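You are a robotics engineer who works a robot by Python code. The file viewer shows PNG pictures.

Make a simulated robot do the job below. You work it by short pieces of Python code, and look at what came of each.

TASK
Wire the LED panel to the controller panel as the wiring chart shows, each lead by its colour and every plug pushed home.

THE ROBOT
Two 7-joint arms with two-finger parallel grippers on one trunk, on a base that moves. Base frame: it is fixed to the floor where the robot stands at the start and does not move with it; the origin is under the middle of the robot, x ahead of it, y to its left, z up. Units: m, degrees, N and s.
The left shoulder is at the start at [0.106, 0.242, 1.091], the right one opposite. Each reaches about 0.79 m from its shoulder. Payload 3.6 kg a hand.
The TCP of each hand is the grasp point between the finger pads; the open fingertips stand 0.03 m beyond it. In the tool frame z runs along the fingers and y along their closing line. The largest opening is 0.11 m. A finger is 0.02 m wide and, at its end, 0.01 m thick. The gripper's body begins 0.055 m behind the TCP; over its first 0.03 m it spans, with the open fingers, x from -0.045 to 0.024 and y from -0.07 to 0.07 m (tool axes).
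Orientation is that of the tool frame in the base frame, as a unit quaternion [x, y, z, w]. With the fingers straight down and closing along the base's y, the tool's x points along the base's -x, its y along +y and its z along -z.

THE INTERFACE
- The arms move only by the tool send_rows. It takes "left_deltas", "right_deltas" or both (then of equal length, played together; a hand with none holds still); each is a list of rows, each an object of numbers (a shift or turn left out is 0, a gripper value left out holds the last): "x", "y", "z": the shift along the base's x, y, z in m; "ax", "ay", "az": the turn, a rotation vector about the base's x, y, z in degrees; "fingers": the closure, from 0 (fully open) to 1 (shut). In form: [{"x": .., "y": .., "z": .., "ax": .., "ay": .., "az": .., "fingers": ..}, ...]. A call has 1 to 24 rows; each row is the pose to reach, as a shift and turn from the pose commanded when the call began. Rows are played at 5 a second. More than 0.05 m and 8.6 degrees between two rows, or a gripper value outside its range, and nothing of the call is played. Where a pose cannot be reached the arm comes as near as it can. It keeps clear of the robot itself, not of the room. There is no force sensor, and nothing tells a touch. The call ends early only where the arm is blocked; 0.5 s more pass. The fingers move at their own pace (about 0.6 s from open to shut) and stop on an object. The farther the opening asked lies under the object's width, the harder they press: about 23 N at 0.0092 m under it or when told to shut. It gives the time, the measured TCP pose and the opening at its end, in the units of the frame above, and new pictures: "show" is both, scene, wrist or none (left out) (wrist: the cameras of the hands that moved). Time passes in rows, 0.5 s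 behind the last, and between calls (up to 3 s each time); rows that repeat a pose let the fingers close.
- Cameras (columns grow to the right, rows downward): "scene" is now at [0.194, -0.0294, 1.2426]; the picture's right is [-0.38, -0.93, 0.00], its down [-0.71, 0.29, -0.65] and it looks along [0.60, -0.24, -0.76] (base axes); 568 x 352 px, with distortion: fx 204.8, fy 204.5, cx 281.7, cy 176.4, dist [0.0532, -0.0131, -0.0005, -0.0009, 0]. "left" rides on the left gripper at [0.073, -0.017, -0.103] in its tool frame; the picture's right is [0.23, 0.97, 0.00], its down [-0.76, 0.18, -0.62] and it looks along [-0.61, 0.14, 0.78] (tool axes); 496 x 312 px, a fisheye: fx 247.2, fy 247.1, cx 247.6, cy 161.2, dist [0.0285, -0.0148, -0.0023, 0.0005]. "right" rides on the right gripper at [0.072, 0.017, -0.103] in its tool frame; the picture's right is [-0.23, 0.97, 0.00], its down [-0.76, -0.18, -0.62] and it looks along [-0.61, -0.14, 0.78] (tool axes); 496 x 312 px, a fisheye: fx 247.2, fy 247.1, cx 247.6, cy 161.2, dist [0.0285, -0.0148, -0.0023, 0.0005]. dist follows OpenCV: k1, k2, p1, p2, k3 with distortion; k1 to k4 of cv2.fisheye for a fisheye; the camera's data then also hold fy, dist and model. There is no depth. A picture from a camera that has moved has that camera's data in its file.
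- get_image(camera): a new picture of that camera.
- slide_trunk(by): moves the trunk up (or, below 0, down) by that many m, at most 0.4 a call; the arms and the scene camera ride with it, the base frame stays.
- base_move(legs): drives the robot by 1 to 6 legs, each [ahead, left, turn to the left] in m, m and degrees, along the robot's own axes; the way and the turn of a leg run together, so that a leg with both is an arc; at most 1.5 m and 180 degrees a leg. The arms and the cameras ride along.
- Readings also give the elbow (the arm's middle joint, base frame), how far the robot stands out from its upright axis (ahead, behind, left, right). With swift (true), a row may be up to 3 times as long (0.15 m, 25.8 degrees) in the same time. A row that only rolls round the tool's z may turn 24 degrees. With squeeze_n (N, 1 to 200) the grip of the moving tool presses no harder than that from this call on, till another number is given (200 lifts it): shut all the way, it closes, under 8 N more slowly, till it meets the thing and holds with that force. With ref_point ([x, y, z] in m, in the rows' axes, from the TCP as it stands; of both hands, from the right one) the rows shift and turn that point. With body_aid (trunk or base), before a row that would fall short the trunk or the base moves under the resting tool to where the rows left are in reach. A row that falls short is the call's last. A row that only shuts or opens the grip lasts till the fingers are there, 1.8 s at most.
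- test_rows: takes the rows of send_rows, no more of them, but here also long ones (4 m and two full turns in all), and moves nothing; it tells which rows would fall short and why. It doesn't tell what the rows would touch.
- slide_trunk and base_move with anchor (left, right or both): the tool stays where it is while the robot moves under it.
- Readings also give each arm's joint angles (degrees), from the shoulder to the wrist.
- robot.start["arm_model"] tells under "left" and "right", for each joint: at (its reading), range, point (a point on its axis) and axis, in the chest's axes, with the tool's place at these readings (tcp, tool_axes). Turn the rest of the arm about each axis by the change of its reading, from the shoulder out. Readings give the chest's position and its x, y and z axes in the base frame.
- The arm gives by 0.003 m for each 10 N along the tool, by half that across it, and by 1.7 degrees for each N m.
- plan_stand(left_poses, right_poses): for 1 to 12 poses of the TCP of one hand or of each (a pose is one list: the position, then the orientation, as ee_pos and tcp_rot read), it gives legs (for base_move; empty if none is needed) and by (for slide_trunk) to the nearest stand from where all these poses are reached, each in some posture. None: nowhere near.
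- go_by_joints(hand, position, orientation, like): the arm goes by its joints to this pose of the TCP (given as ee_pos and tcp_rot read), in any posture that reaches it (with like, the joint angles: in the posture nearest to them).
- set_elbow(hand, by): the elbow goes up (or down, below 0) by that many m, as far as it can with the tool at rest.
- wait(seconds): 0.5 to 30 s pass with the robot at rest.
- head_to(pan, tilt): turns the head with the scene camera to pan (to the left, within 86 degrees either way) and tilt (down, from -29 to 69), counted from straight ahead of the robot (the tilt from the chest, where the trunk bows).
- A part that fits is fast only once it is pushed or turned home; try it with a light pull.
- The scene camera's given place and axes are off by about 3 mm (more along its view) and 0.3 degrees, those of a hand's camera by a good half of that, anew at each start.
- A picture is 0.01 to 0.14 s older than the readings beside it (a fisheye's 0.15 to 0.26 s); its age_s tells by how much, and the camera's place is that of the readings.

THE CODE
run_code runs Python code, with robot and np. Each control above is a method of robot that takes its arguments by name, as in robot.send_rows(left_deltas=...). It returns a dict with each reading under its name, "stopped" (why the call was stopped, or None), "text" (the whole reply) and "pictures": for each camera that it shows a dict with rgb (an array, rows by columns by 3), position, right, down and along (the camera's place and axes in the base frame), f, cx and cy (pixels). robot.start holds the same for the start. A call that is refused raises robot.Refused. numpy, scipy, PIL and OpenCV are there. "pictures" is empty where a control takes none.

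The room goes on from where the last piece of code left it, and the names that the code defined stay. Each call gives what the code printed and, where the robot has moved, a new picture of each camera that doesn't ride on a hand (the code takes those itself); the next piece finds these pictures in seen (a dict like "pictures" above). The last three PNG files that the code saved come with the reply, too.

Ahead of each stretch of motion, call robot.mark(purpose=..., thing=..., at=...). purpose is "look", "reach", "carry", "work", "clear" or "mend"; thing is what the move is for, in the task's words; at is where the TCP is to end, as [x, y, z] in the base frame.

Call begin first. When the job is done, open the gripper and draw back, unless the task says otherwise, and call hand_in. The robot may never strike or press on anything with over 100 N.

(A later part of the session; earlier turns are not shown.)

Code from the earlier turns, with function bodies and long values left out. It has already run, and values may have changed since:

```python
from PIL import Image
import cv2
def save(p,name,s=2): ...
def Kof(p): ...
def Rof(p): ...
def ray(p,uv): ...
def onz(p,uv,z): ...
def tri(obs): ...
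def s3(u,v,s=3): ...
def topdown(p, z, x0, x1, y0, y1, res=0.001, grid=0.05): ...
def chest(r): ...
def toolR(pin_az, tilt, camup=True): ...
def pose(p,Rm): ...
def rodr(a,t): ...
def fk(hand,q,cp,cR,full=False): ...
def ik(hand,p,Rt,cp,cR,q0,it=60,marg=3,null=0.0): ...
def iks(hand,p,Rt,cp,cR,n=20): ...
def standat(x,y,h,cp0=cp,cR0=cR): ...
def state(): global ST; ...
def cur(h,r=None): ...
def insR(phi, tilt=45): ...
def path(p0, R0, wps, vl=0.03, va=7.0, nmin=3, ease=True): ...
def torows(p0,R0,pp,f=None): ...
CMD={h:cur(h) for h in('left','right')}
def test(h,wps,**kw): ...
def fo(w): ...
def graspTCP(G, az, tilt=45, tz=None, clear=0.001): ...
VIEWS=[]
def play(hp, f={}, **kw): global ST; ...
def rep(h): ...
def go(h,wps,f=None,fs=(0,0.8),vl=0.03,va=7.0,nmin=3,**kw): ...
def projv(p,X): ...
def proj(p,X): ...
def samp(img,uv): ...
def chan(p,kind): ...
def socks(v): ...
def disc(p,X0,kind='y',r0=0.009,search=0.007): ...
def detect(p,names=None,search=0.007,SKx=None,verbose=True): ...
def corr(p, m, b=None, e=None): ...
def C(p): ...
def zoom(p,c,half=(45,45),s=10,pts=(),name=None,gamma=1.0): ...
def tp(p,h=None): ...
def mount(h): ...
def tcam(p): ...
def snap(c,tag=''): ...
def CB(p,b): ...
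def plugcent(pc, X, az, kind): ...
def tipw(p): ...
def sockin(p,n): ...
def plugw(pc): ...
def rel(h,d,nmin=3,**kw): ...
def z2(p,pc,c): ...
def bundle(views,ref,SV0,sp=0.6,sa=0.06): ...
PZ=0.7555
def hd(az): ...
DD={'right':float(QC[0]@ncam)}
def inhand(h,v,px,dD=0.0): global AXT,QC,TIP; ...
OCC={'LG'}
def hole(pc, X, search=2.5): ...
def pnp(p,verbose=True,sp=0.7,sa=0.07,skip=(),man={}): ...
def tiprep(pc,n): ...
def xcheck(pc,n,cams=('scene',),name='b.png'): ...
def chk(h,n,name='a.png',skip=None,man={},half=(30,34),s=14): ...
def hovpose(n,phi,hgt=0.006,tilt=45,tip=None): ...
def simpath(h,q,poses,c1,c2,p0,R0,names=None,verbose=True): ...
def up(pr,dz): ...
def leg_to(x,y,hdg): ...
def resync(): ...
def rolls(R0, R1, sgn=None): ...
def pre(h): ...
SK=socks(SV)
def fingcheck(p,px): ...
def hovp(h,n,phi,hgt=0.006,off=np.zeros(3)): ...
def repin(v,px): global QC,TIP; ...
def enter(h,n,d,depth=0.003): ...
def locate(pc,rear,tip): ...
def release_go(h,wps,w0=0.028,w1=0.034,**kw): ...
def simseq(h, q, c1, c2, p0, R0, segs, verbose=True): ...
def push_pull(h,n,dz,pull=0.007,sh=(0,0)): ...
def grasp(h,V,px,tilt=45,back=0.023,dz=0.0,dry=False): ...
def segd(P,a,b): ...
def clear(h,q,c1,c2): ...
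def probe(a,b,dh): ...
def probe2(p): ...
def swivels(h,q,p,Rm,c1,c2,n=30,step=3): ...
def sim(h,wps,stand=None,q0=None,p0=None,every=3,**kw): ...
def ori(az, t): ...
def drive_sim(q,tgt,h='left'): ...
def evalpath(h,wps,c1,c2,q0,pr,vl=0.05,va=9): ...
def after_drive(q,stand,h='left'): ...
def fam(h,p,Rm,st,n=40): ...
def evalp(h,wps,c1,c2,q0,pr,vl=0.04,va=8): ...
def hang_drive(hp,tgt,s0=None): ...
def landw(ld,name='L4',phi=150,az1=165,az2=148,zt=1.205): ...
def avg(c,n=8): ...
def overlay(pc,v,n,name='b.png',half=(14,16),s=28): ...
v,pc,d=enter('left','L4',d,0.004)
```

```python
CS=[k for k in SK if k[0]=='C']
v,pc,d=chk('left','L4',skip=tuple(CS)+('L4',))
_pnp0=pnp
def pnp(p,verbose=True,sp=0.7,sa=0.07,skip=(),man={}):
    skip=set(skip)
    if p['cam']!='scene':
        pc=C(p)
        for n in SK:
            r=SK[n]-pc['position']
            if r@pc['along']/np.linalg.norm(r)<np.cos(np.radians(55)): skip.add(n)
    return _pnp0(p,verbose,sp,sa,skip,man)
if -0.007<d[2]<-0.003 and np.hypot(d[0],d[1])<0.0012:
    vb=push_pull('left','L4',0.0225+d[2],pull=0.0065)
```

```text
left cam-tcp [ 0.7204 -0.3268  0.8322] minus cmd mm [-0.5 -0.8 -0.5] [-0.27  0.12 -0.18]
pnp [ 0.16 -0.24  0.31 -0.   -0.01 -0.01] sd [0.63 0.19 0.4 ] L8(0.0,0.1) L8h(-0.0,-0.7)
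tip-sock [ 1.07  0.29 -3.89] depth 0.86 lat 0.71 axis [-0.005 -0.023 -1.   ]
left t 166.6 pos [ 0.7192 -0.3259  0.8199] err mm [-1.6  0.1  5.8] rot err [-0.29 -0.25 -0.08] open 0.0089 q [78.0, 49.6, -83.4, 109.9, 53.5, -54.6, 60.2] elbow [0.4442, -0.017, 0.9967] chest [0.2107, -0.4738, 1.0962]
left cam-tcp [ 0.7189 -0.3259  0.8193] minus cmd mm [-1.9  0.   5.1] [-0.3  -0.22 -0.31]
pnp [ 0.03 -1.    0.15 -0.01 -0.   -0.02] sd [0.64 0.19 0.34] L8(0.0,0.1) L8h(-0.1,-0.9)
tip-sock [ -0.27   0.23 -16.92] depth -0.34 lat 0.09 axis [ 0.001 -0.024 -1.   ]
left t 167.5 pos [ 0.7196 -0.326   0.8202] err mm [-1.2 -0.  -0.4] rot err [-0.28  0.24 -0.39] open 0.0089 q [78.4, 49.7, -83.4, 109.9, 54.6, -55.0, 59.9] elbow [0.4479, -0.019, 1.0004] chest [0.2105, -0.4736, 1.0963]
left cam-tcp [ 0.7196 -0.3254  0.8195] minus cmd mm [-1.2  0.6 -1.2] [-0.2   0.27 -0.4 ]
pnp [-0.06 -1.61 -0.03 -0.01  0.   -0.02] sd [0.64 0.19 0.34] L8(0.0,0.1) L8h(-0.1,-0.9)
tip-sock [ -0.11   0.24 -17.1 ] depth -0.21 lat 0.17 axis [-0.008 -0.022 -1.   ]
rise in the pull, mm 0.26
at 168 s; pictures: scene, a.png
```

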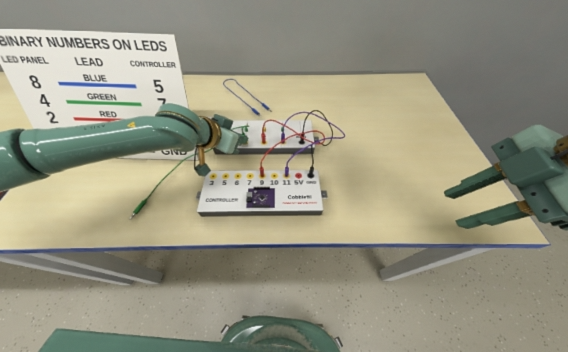

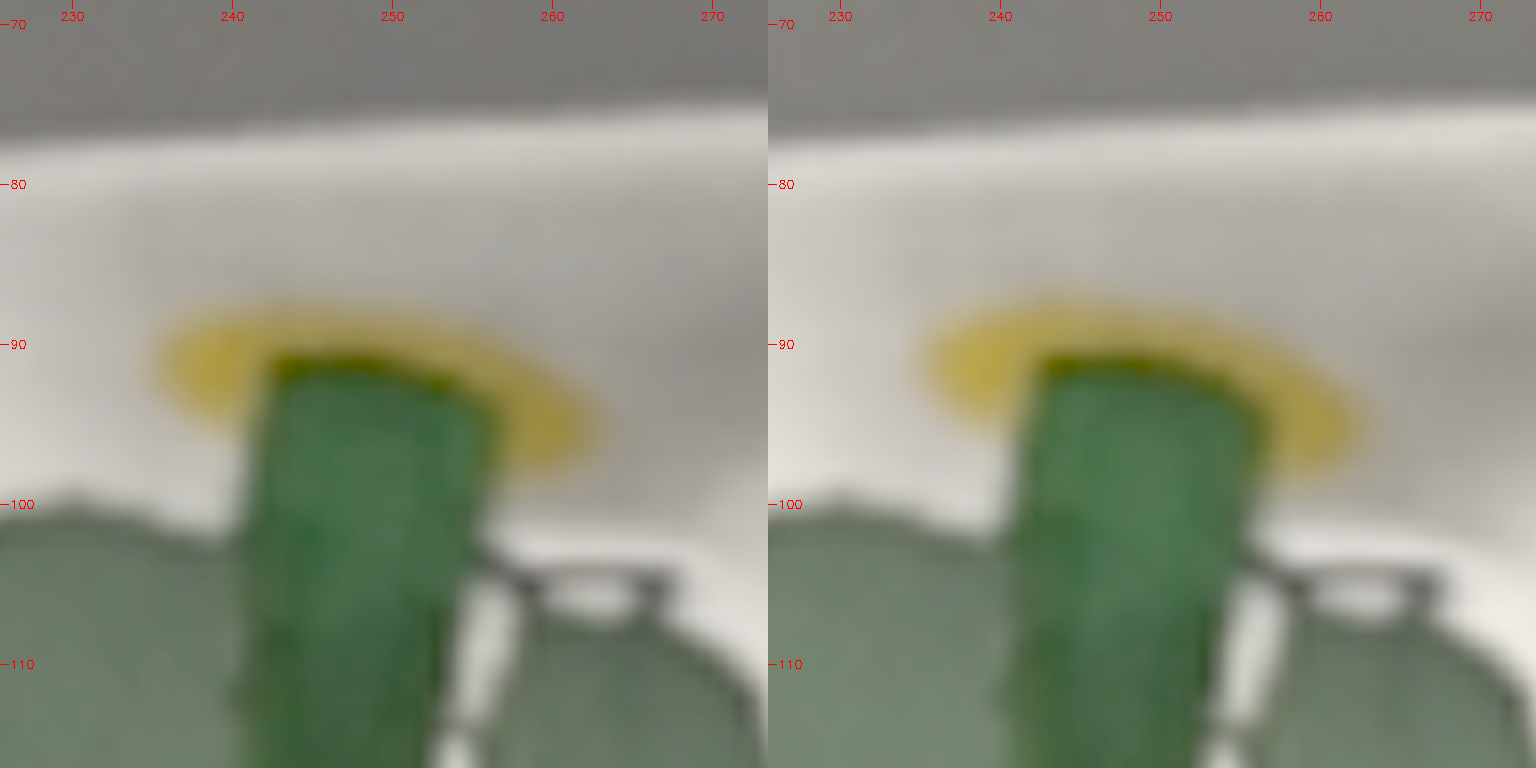

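```python
OCC.add('L4')
S=avg('scene',4); pcS=pnp(S); zoom(S,(140,207),(24,20),20,(),'a.png',0.8)
```

```text
pnp [ 0.17 -0.06 -0.1  -0.01 -0.01 -0.01] sd [0.52 0.49 0.54] C3(0.1,-0.1) C5(0.0,0.0) C6(-0.0,0.1) C7(-0.0,0.0) C10(-0.0,-0.0) C5V(0.0,-0.0)
at 168 s; pictures: a.png
```

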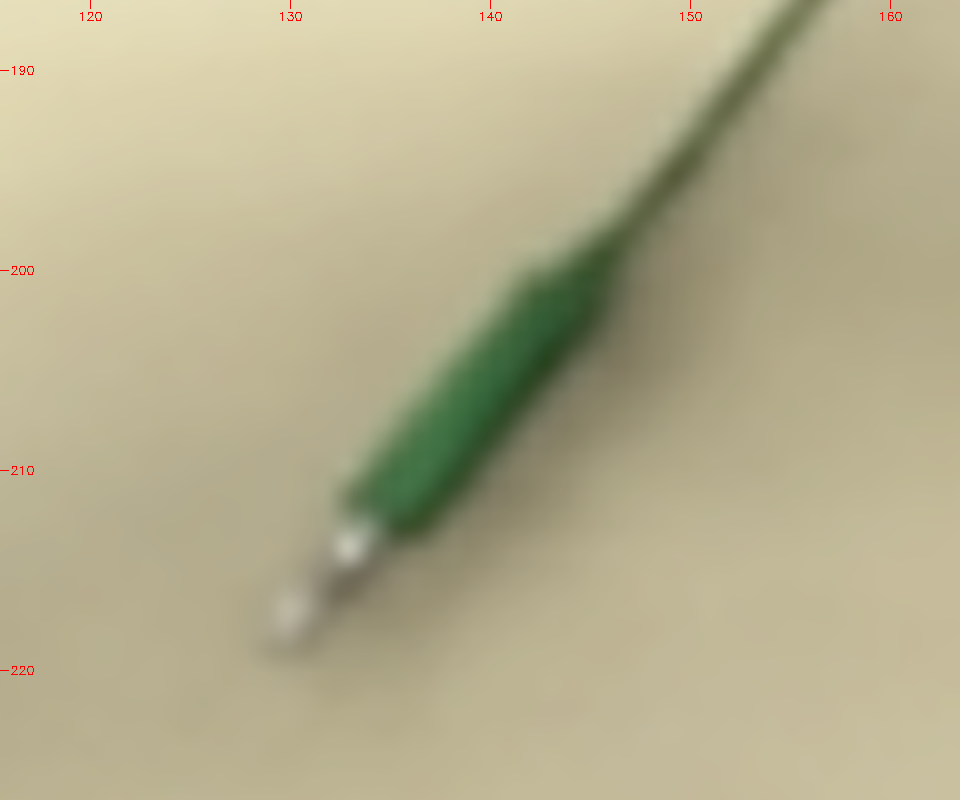

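```python
G,az=locate(pcS,(143.8,201.0),(129.3,218.6)); print(onz(pcS,[(134.6,212.2)],PZ))
pg,Rg=graspTCP(G,az); p0,R0=CMD['left']; p1=p0-R0[:,2]*0.035
w2=[(p1,R0),((p1+pg)/2+[0,0,0.11],ori((150+az)/2,0)),(pg+[0,0,0.045],Rg)]
q3=sim('left',w2+[(pg,Rg)],every=3); test('left',w2+[(pg,Rg)])
```

```text
[[ 0.5464 -0.1114  0.7555]
 [ 0.4987 -0.0985  0.7555]] 0.04936696322933178 164.78454703097958 [ 0.536  -0.1086  0.7555]
[ 0.5154 -0.1031  0.7555]
2 0.0 [ 85.  55. -84. 118.  68. -66.  62.] elb [0.43 0.   1.03] wr [ 0.58 -0.24  1.01] tcp [ 0.69 -0.3   0.86] cl 0.059
5 0.0 [100.  57. -86. 117. 104. -90.  63.] elb [0.43 0.01 1.08] wr [ 0.6  -0.23  1.08] tcp [ 0.65 -0.26  0.9 ] cl 0.088
8 0.0 [ 110.   57.  -93.  110.  130. -111.   69.] elb [0.44 0.01 1.11] wr [ 0.63 -0.21  1.11] tcp [ 0.62 -0.21  0.92] cl 0.111
11 0.0 [ 112.   58. -104.  104.  147. -125.   72.] elb [0.43 0.01 1.11] wr [ 0.65 -0.17  1.07] tcp [ 0.58 -0.15  0.89] cl 0.115
14 0.0 [ 106.   54. -115.   92.  156. -134.   72.] elb [ 0.45 -0.    1.09] wr [ 0.67 -0.15  0.98] tcp [ 0.55 -0.11  0.84] cl 0.068
17 0.0002 [  97.   50. -113.   84.  151. -130.   67.] elb [ 0.46 -0.02  1.05] wr [ 0.68 -0.15  0.91] tcp [ 0.55 -0.11  0.78] cl 0.03
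min clear 0.03 max err 0.0002
18 rows: every row is in reach
at 168 s; pictures: scene
```

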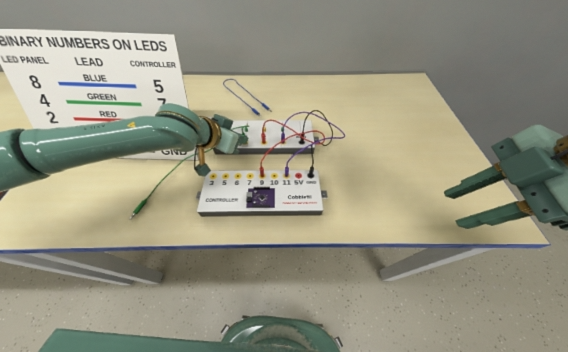

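```python
robot.mark(purpose="reach",thing="second plug of the green lead",at=[float(x) for x in pg])
release_go('left',w2)
V=pre('left'); S=snap('scene'); zoom(S,(220,160),(110,70),7,(),'b.png',0.9)
```

```text
left t 171.5 pos [ 0.5489 -0.1128  0.8256] err mm [-0.8 -0.5  1.3] rot err [-0.18  0.24 -0.  ] open 0.0339 q [105.1, 51.8, -116.5, 89.1, 158.9, -135.4, 72.2] elbow [0.4552, -0.0093, 1.082] chest [0.2105, -0.4734, 1.0965]
left cam-tcp [ 0.5486 -0.1121  0.8248] minus cmd mm [-1.   0.2  0.5] [-0.03  0.27 -0.13]
at 172 s; pictures: scene, c.png, a.png, b.png
```

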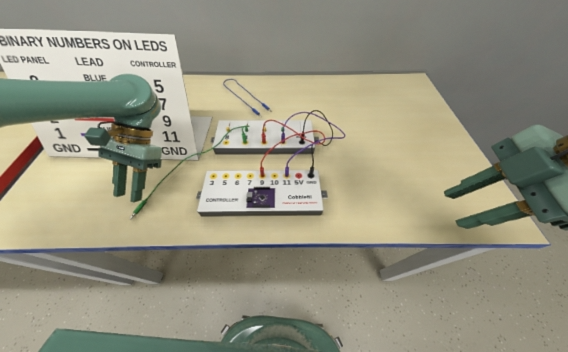

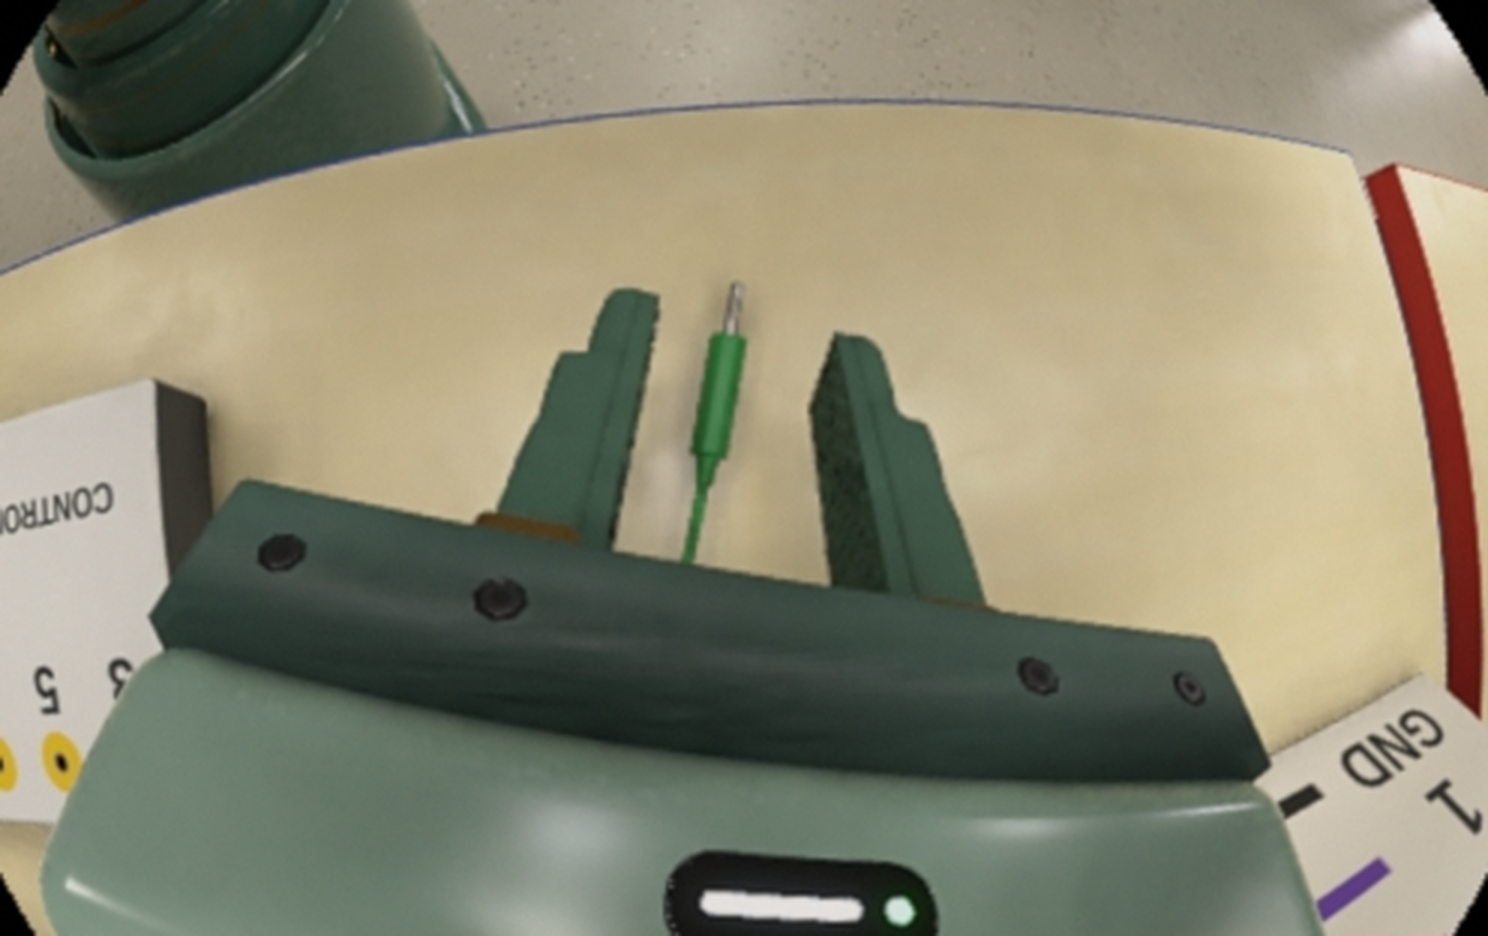

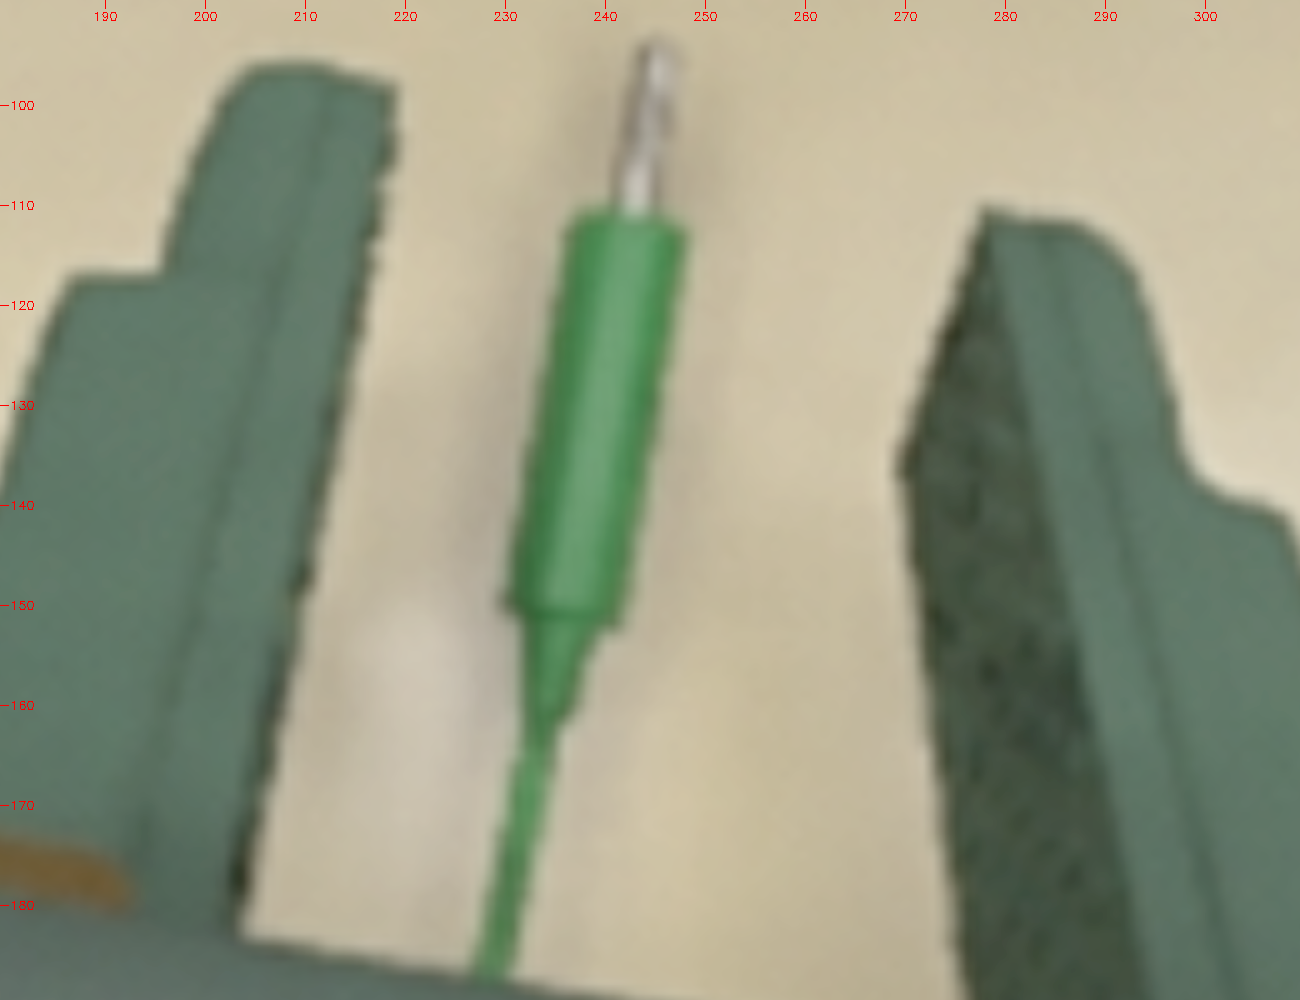

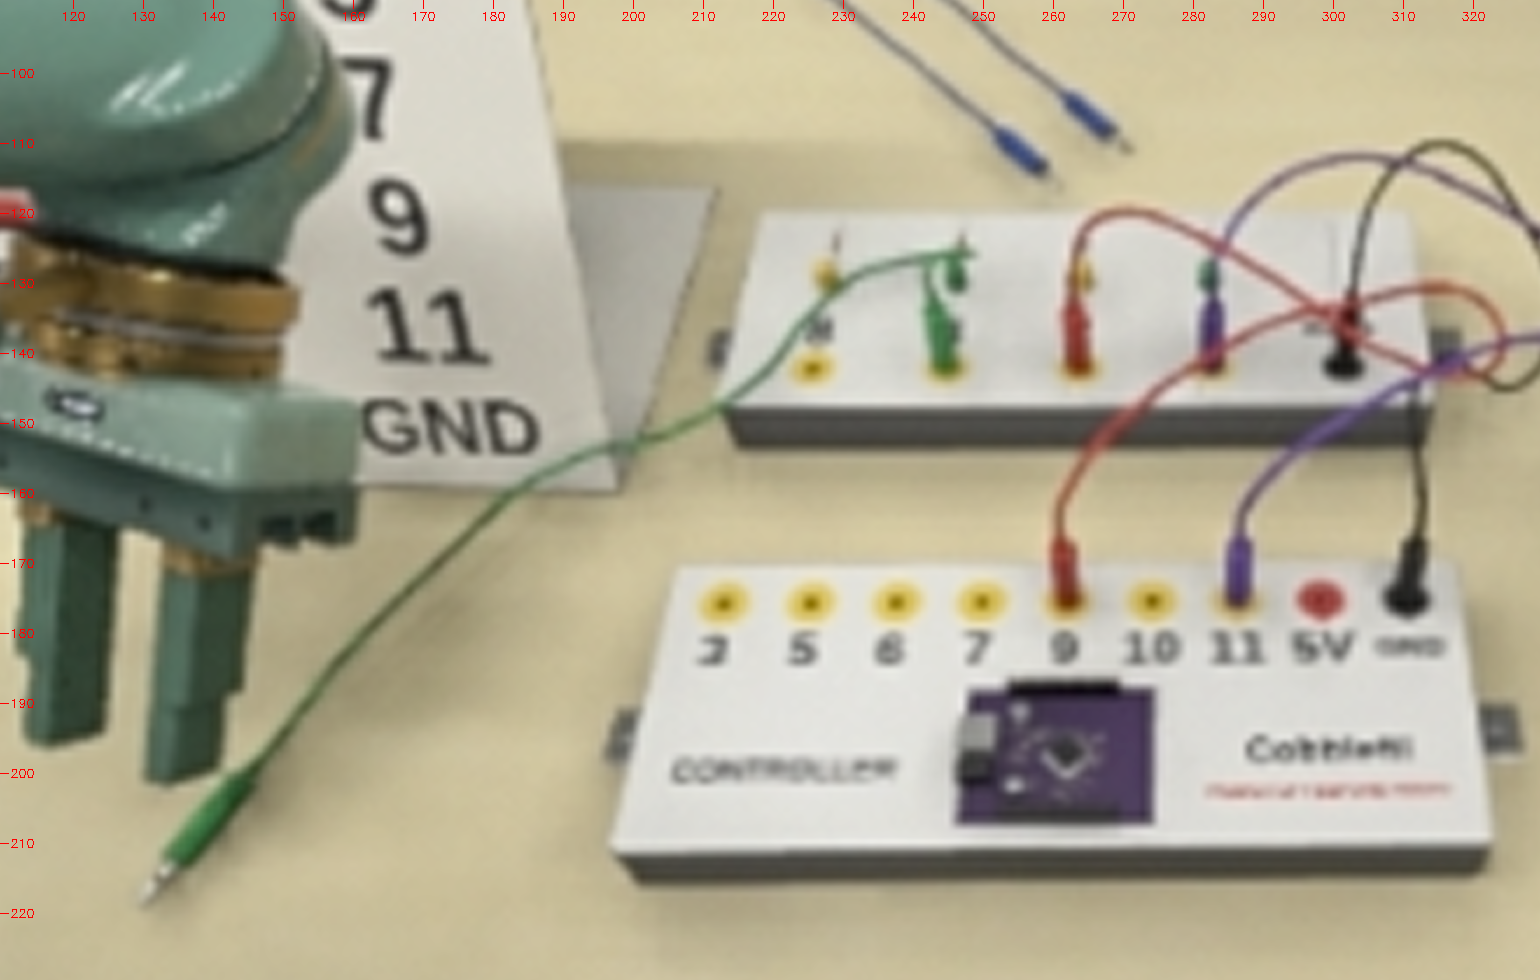

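```python
px=[(245.6,93.6),(242.3,112.0),(235.7,151.2)]
Vc=C(V)
for a,b in zip(px,[(129.3,218.6),(134.6,212.2),(143.8,201.0)]):
    print(tri([(Vc,a),(pcS,b)]))
pg,Rg=grasp('left',V,px,dry=True)
```

```text
(array([ 0.4974, -0.0967,  0.7563]), [array([-2.,  2.]), array([-1.2,  0.4])])
(array([ 0.5137, -0.1013,  0.7566]), [array([-2.3,  2.4]), array([-1.3,  0.5])])
(array([ 0.545 , -0.1092,  0.7551]), [array([-1.8,  2.3]), array([-1. ,  0.5])])
[[ 0.4954 -0.0946  0.7555]
 [ 0.5114 -0.099   0.7555]
 [ 0.5434 -0.1076  0.7555]] [0.0166 0.0331] az 164.90959674662906
pg [ 0.548  -0.1089  0.7788] from [ 0.5497 -0.1123  0.8243]
at 172 s; pictures: none, as the robot has not moved
```

```python
Vg=grasp('left',V,px,dz=-0.001)
```

```text
[[ 0.4954 -0.0946  0.7555]
 [ 0.5114 -0.099   0.7555]
 [ 0.5434 -0.1076  0.7555]] [0.0166 0.0331] az 164.90959674662906
pg [ 0.548  -0.1089  0.7778] from [ 0.5497 -0.1123  0.8243]
left t 173.8 pos [ 0.5488 -0.111   0.7787] err mm [ 0.8 -2.1  0.9] rot err [-0.06  0.33 -0.16] open 0.0093 q [96.9, 50.0, -113.5, 84.4, 150.9, -130.1, 66.7] elbow [0.4593, -0.0156, 1.0535] chest [0.2103, -0.4734, 1.0965]
left cam-tcp [ 0.5472 -0.11    0.7788] minus cmd mm [-0.8 -1.1  1. ] [ 0.08  0.3  -0.24]
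at 174 s; pictures: scene, a.png
```

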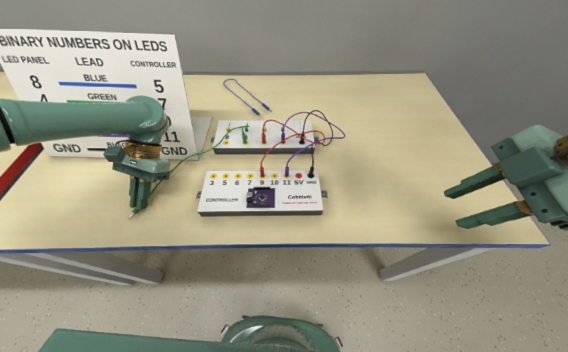

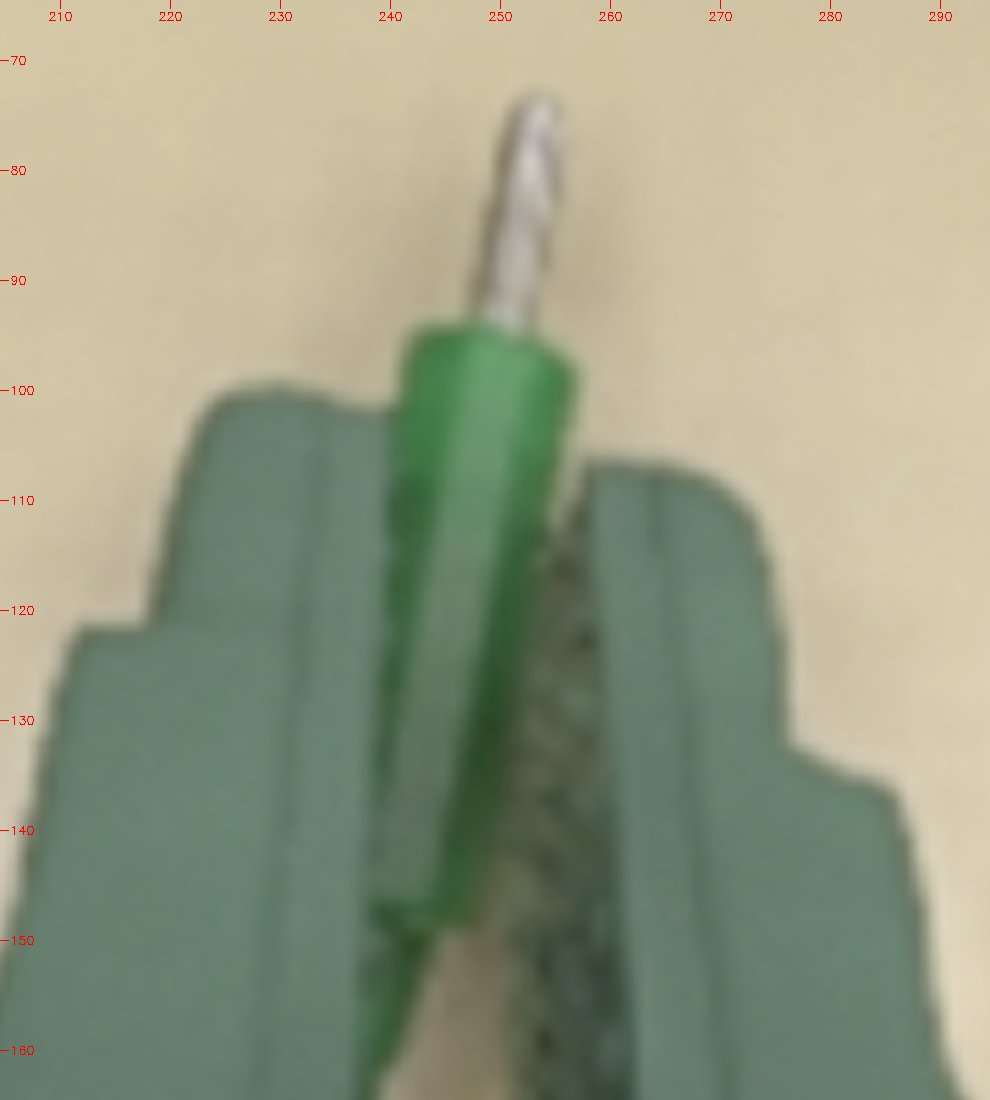

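```python
px=[(253.7,73.3),(249.3,96.3),(240.8,147.5)]
inhand('left',Vg,px,0.0)
for vv in VIEWS:
    if vv.get('tag')=='grip': print(vv['cam'],vv['st']['t'],tcam(vv)[0].round(4),C(vv)['position'][2].round(4),vv['st'][vv['cam']+'_ee_pos'][2])
print(DD)
```

```text
tool [[ 0.0203  0.0017  0.0535]
 [ 0.0084  0.0015  0.0415]
 [-0.0153  0.0017  0.0175]] len [0.0169 0.0337] axis [0.7033 0.0013 0.7109] z [0.7556 0.7556 0.7556]
right 29.7 [ 0.6802 -0.6881  0.7794] 0.9048 0.7782
left 50.2 [ 0.9016 -0.5184  0.7779] 0.9018 0.7784
left 68.9 [ 0.9267 -0.5487  0.7781] 0.9018 0.7788
left 90.0 [ 0.5764 -0.1261  0.779 ] 0.9026 0.7781
left 90.0 [ 0.5764 -0.1261  0.779 ] 0.9026 0.7781
left 105.6 [ 0.5281 -0.1628  0.78  ] 0.9037 0.7802
left 131.8 [0.9805 0.107  0.7783] 0.9019 0.7773
left 173.8 [ 0.5472 -0.11    0.7788] 0.9024 0.7787
{'right': 0.14815458895419842, 'left': 0.14685038080554308}
at 174 s; pictures: none, as the robot has not moved
```

```python
pg,Rg=CMD['left']; hp=hovp('left','C7',120,0.007,off=np.array([-0.0008,-0.0005,0.0005]))
w3=[(pg+[-0.003,-0.003,0.06],Rg),(np.array([0.575,-0.25,0.98]),ori(150,10)),(np.array([0.635,-0.40,1.06]),ori(130,-20)),(np.array([0.715,-0.52,1.05]),ori(120,-40)),(np.array([0.675,-0.46,0.985]),ori(120,-45)),(hp[0]+[0.006,-0.008,0.06],hp[1]),hp]
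q4=sim('left',w3,every=3,vl=0.035); test('left',w3,vl=0.035)
```

```text
2 0.0 [ 109.   54. -117.   93.  160. -136.   74.] elb [ 0.45 -0.    1.1 ] wr [ 0.67 -0.15  0.99] tcp [ 0.55 -0.11  0.85] cl 0.072
5 0.0 [ 118.   56. -108.  108.  157. -131.   77.] elb [0.44 0.01 1.13] wr [ 0.63 -0.2   1.1 ] tcp [ 0.56 -0.17  0.93] cl 0.142
8 0.0 [ 122.   49.  -96.  114.  150. -122.   77.] elb [ 0.46 -0.02  1.16] wr [ 0.6  -0.27  1.18] tcp [ 0.58 -0.26  0.99] cl 0.172
11 0.0 [ 120.   40.  -83.  110.  141. -114.   68.] elb [ 0.49 -0.06  1.17] wr [ 0.59 -0.32  1.23] tcp [ 0.61 -0.34  1.04] cl 0.194
14 0.0 [ 111.   29.  -73.  102.  123. -103.   56.] elb [ 0.52 -0.11  1.14] wr [ 0.61 -0.37  1.23] tcp [ 0.66 -0.44  1.06] cl 0.212
17 0.0 [100.  17. -65.  89. 104. -89.  38.] elb [ 0.54 -0.17  1.09] wr [ 0.65 -0.42  1.2 ] tcp [ 0.71 -0.52  1.05] cl 0.232
20 0.0 [ 87.  33. -63. 110.  93. -79.  37.] elb [ 0.51 -0.09  1.02] wr [ 0.61 -0.34  1.12] tcp [ 0.68 -0.46  0.99] cl 0.181
23 0.0 [ 74.  51. -60. 125.  90. -71.  30.] elb [ 0.44 -0.01  1.  ] wr [ 0.56 -0.26  1.06] tcp [ 0.63 -0.38  0.93] cl 0.135
26 0.0 [ 61.  57. -61. 126.  80. -60.  21.] elb [0.39 0.01 0.97] wr [ 0.54 -0.23  0.99] tcp [ 0.61 -0.35  0.85] cl 0.104
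27 0.0 [ 59.  57. -61. 125.  78. -58.  19.] elb [0.39 0.01 0.97] wr [ 0.54 -0.23  0.98] tcp [ 0.61 -0.35  0.84] cl 0.098
min clear 0.038 max err 0.0002
28 rows: every row is in reach
at 174 s; pictures: scene
```

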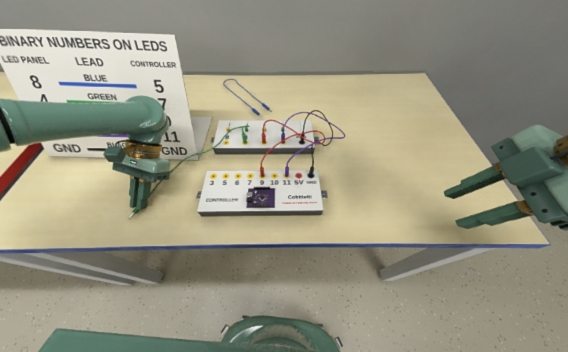

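```python
robot.mark(purpose="carry",thing="second green plug to controller socket 7",at=[float(x) for x in hp[0]])
print(len(path(*CMD['left'],w3,vl=0.043,va=8)))
go('left',w3,vl=0.043,va=8)
v,pc,d=chk('left','C7'); save(v,'b.png',3); S=snap('scene'); zoom(S,(260,150),(100,65),8,(),'c.png',0.9)
```

```text
27
left t 181.4 pos [ 0.6102 -0.3513  0.8417] err mm [ 0.4 -0.7  0.7] rot err [ 0.09 -0.01 -0.1 ] open 0.0092 q [60.6, 57.4, -63.7, 125.6, 76.9, -56.5, 20.0] elbow [0.3905, 0.0117, 0.9741] chest [0.2102, -0.4735, 1.0972]
left cam-tcp [ 0.6089 -0.35    0.8409] minus cmd mm [-0.9  0.5 -0.1] [ 0.17 -0.12  0.06]
pnp [-0.92 -0.23 -0.53 -0.02 -0.06 -0.06] sd [0.15 0.16 0.2 ] C5(-0.0,0.1) C6(-0.2,-0.0) L8(-0.1,0.4) C3h(0.1,-0.3) C5h(0.2,-0.2) C6h(0.1,-0.1) C10h(0.4,0.2) L8h(-0.1,-0.2)
tip-sock [-0.92  0.89  5.94] depth -1.26 lat -0.22 axis [ 0.007 -0.001 -1.   ]
at 181 s; pictures: scene, a.png, b.png, c.png
```

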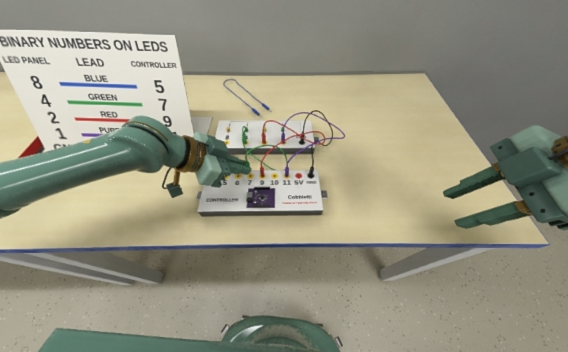

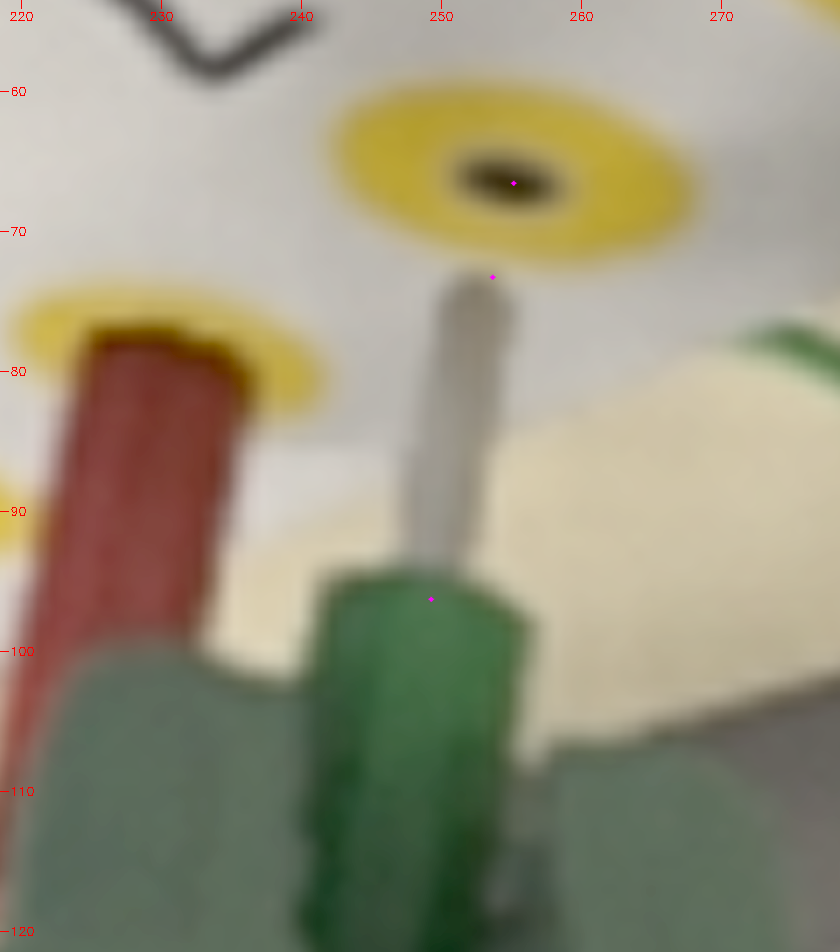

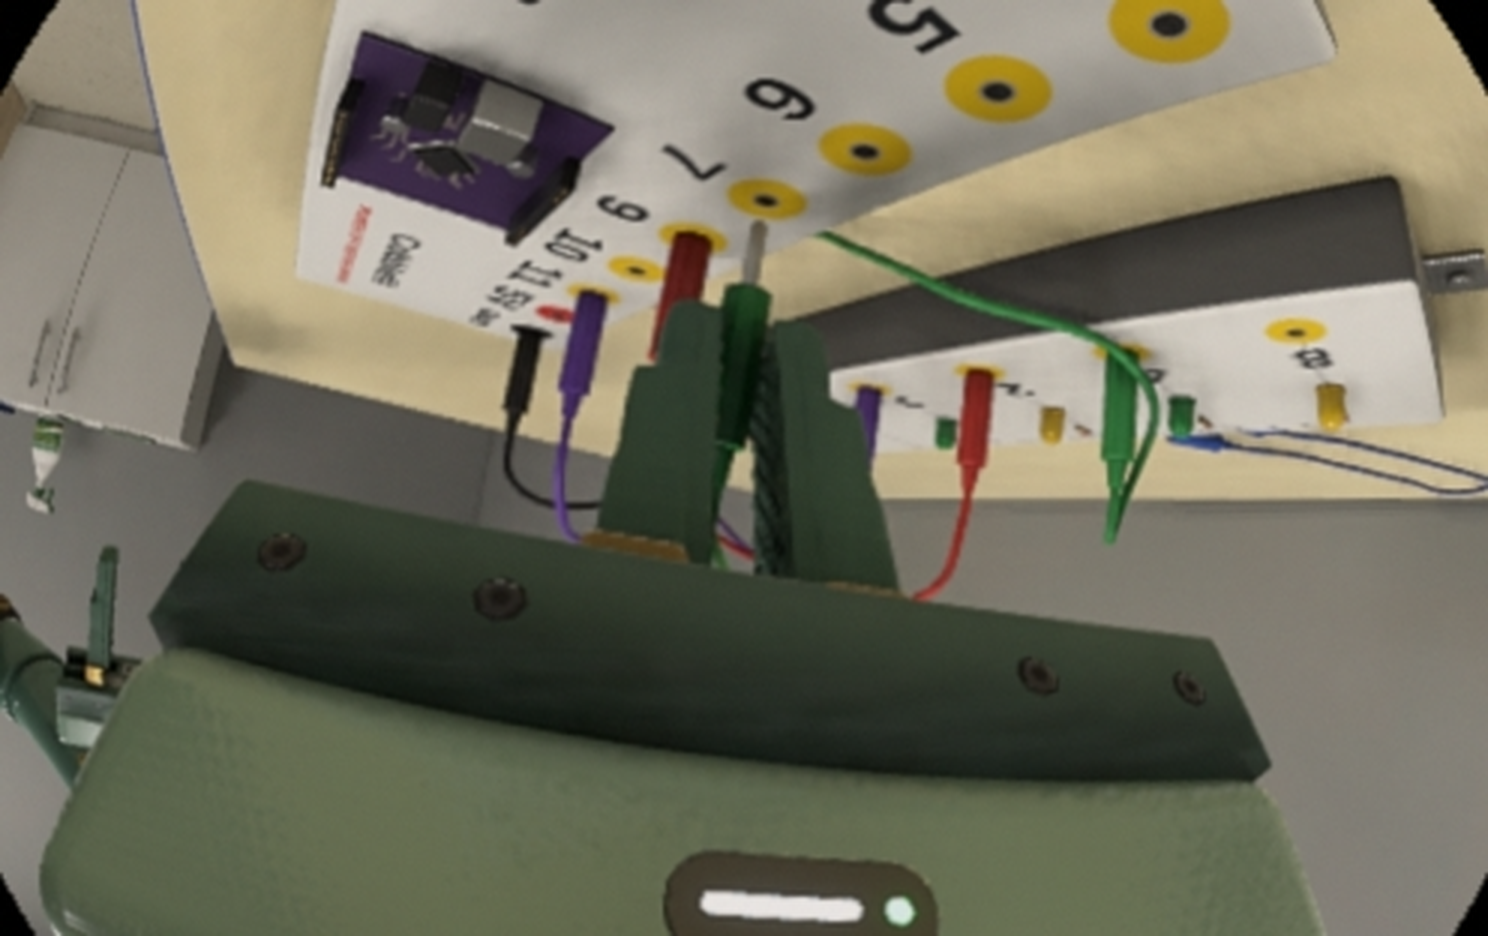

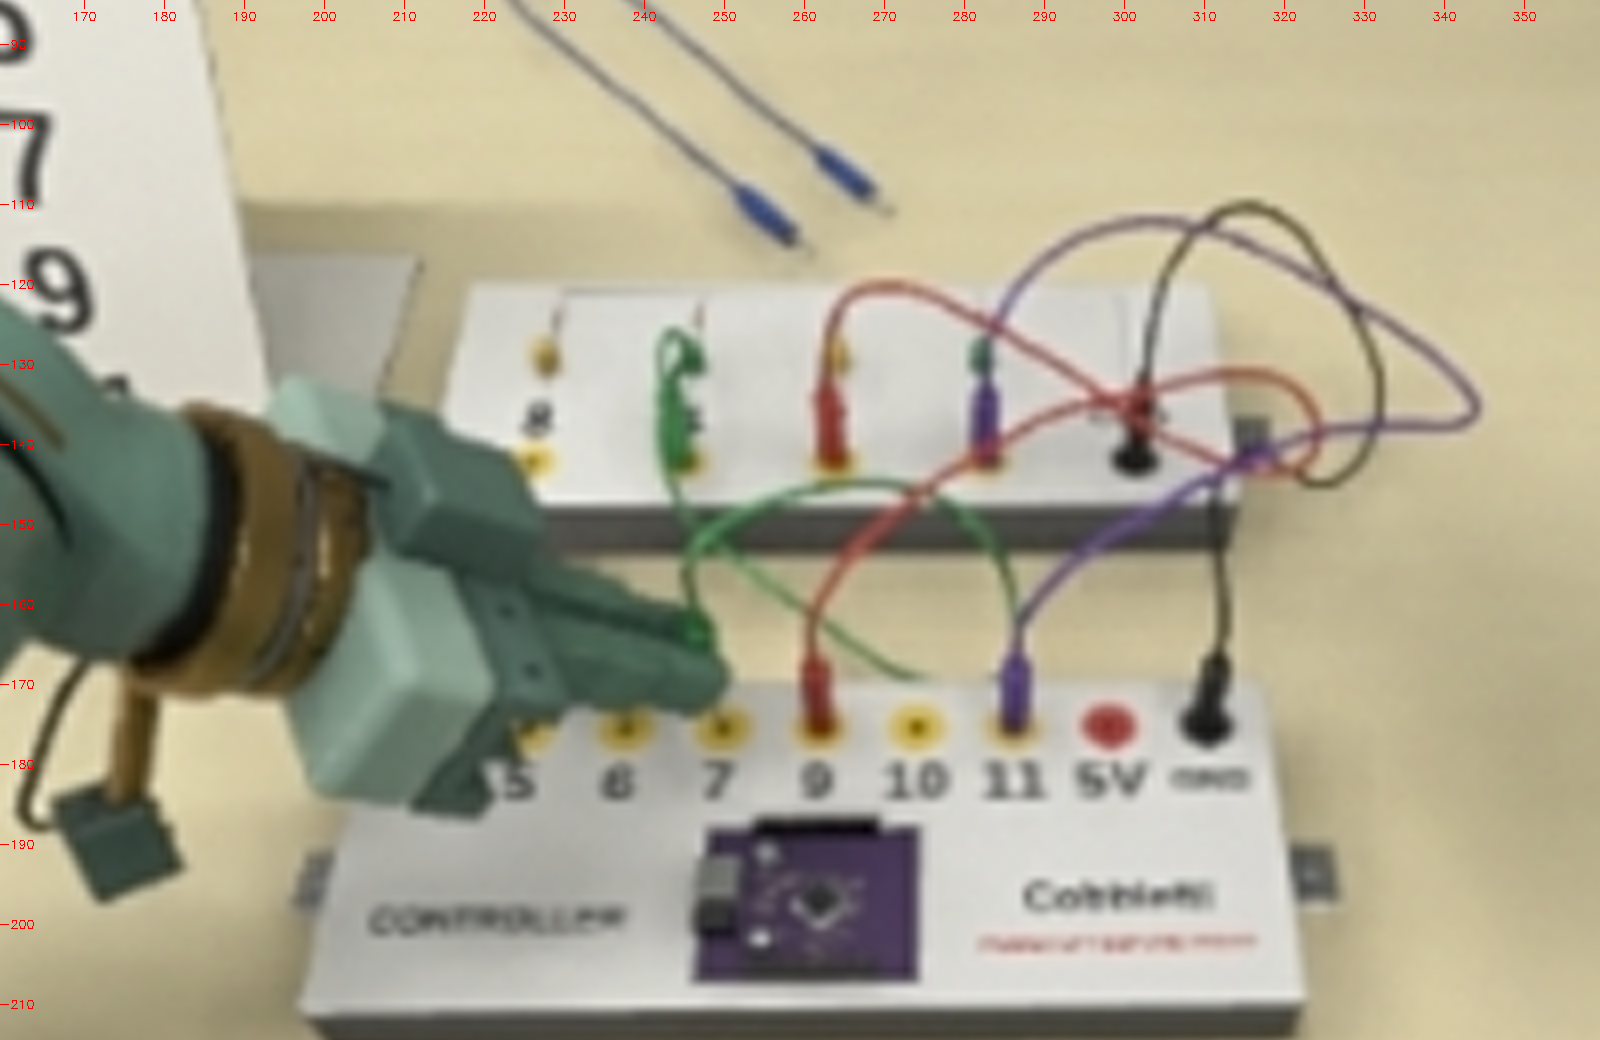

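```python
repin(v,[(252.85,73.2),(248.9,96.2),(240.8,147.5)])
v,pc,d=chk('left','C7',skip=('L8',))
if np.hypot(d[0],d[1])<0.003: v,pc,d=enter('left','C7',d,0.004)
```

```text
left cam-tcp [ 0.6089 -0.3501  0.8409] minus cmd mm [-0.9  0.5 -0.1] [ 0.17 -0.12  0.06]
pnp [-1.08 -0.25 -0.29 -0.03  0.01  0.05] sd [0.22 0.14 0.21] C5(-0.0,0.1) C6(-0.2,-0.1) C7(-0.1,0.4) C3h(0.0,-0.1) C5h(0.2,-0.2) C6h(0.1,-0.2) C7h(0.3,-0.1) C10h(0.3,0.0)
tip-sock [-1.4   0.68  6.12] depth -1.37 lat -0.74 axis [-0.003 -0.008 -1.   ]
left t 182.5 pos [ 0.6111 -0.3512  0.8319] err mm [-0.1  0.1  1. ] rot err [ 0.09 -0.01 -0.1 ] open 0.0092 q [59.4, 56.8, -64.1, 124.6, 75.4, -55.4, 19.2] elbow [0.391, 0.0083, 0.9668] chest [0.2103, -0.4735, 1.0972]
left cam-tcp [ 0.6093 -0.3522  0.8322] minus cmd mm [-1.9 -1.   1.4] [ 0.09 -0.21  0.02]
pnp [-0.02  0.81  0.14  0.08 -0.06 -0.06] sd [0.15 0.12 0.18] C3(0.0,0.2) C5(-0.1,0.1) C6(-0.2,-0.1) L8(-0.0,0.3) C3h(0.2,-0.4) C5h(0.2,-0.2) C6h(0.1,-0.2) C10h(0.3,0.1) L8h(-0.1,-0.3)
tip-sock [-0.03 -0.54 -2.17] depth 0.42 lat -0.34 axis [-0.    -0.008 -1.   ]
at 183 s; pictures: scene, a.png
```

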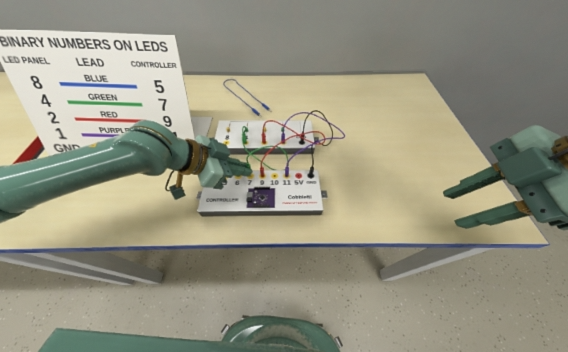

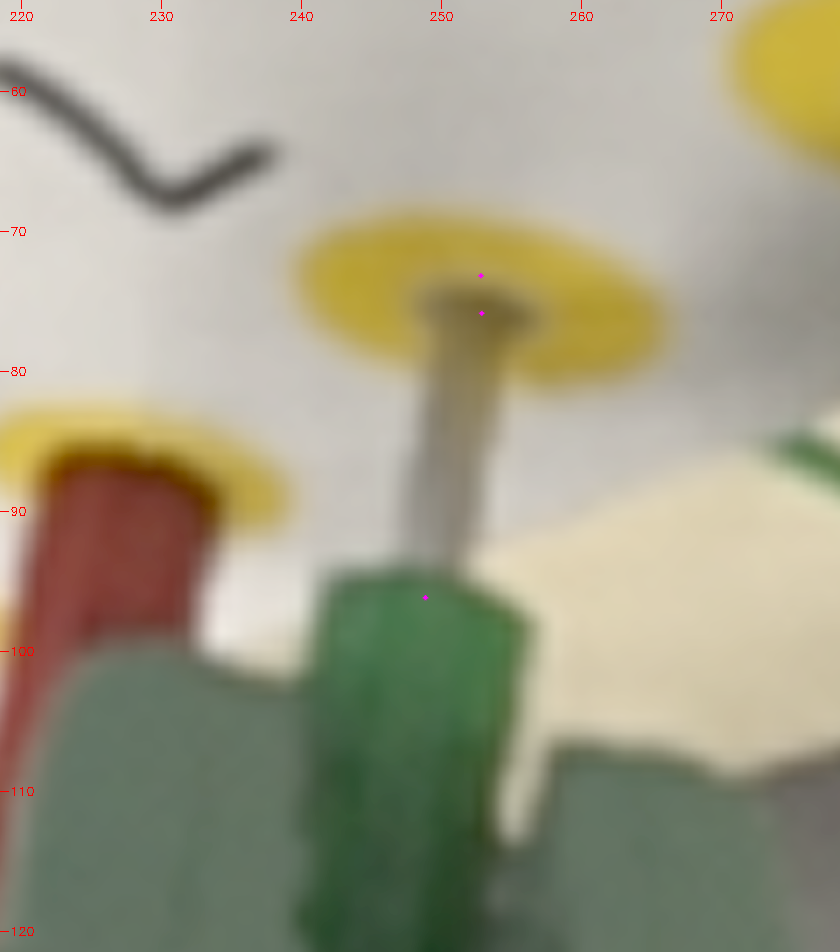

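```python
vb=push_pull('left','C7',0.0192,pull=0.0067)
```

```text
left t 184.0 pos [ 0.6094 -0.3507  0.8186] err mm [-1.8  0.6  6.9] rot err [-0.35 -0.47 -0.04] open 0.0092 q [57.2, 56.4, -64.4, 123.0, 73.3, -52.7, 17.1] elbow [0.3858, 0.0113, 0.9618] chest [0.2102, -0.4744, 1.0986]
left cam-tcp [ 0.61   -0.3507  0.8166] minus cmd mm [-1.2  0.6  4.9] [-0.4  -0.39 -0.1 ]
pnp [-0.63 -0.46 -0.17 -0.    0.    0.03] sd [0.14 0.1  0.15] C3(0.0,0.1) C5(-0.0,0.1) C6(-0.2,0.1) C3h(0.0,-0.6) C5h(0.0,-0.4) C6h(0.2,-0.2) C10h(0.3,-0.0) L8h(0.0,0.0)
tip-sock [  0.25  -0.69 -17.9 ] depth 0.7 lat -0.2 axis [ 0.002 -0.018 -1.   ]
left t 184.8 pos [ 0.6098 -0.3511  0.8189] err mm [-1.4  0.2  0.5] rot err [ 0.26 -0.05  0.12] open 0.0092 q [57.8, 56.2, -64.5, 123.2, 73.8, -54.0, 17.8] elbow [0.3876, 0.0064, 0.9599] chest [0.2101, -0.4739, 1.0974]
left cam-tcp [ 0.6108 -0.3521  0.8178] minus cmd mm [-0.4 -0.8 -0.6] [ 0.15  0.01 -0.05]
pnp [-1.34  0.87 -1.74 -0.17 -0.14  0.  ] sd [0.12 0.11 0.18] C3(-0.0,-0.0) C5(0.0,0.0) C6(-0.1,0.2) L8(-0.1,0.5) C3h(0.1,-0.7) C5h(0.1,-0.4) C6h(0.2,-0.2) C10h(0.2,0.2) L8h(-0.1,-0.1)
tip-sock [  0.15  -0.55 -17.97] depth 0.54 lat -0.2 axis [-0.003 -0.011 -1.   ]
rise in the pull, mm 0.77
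at 185 s; pictures: scene, a.png
```

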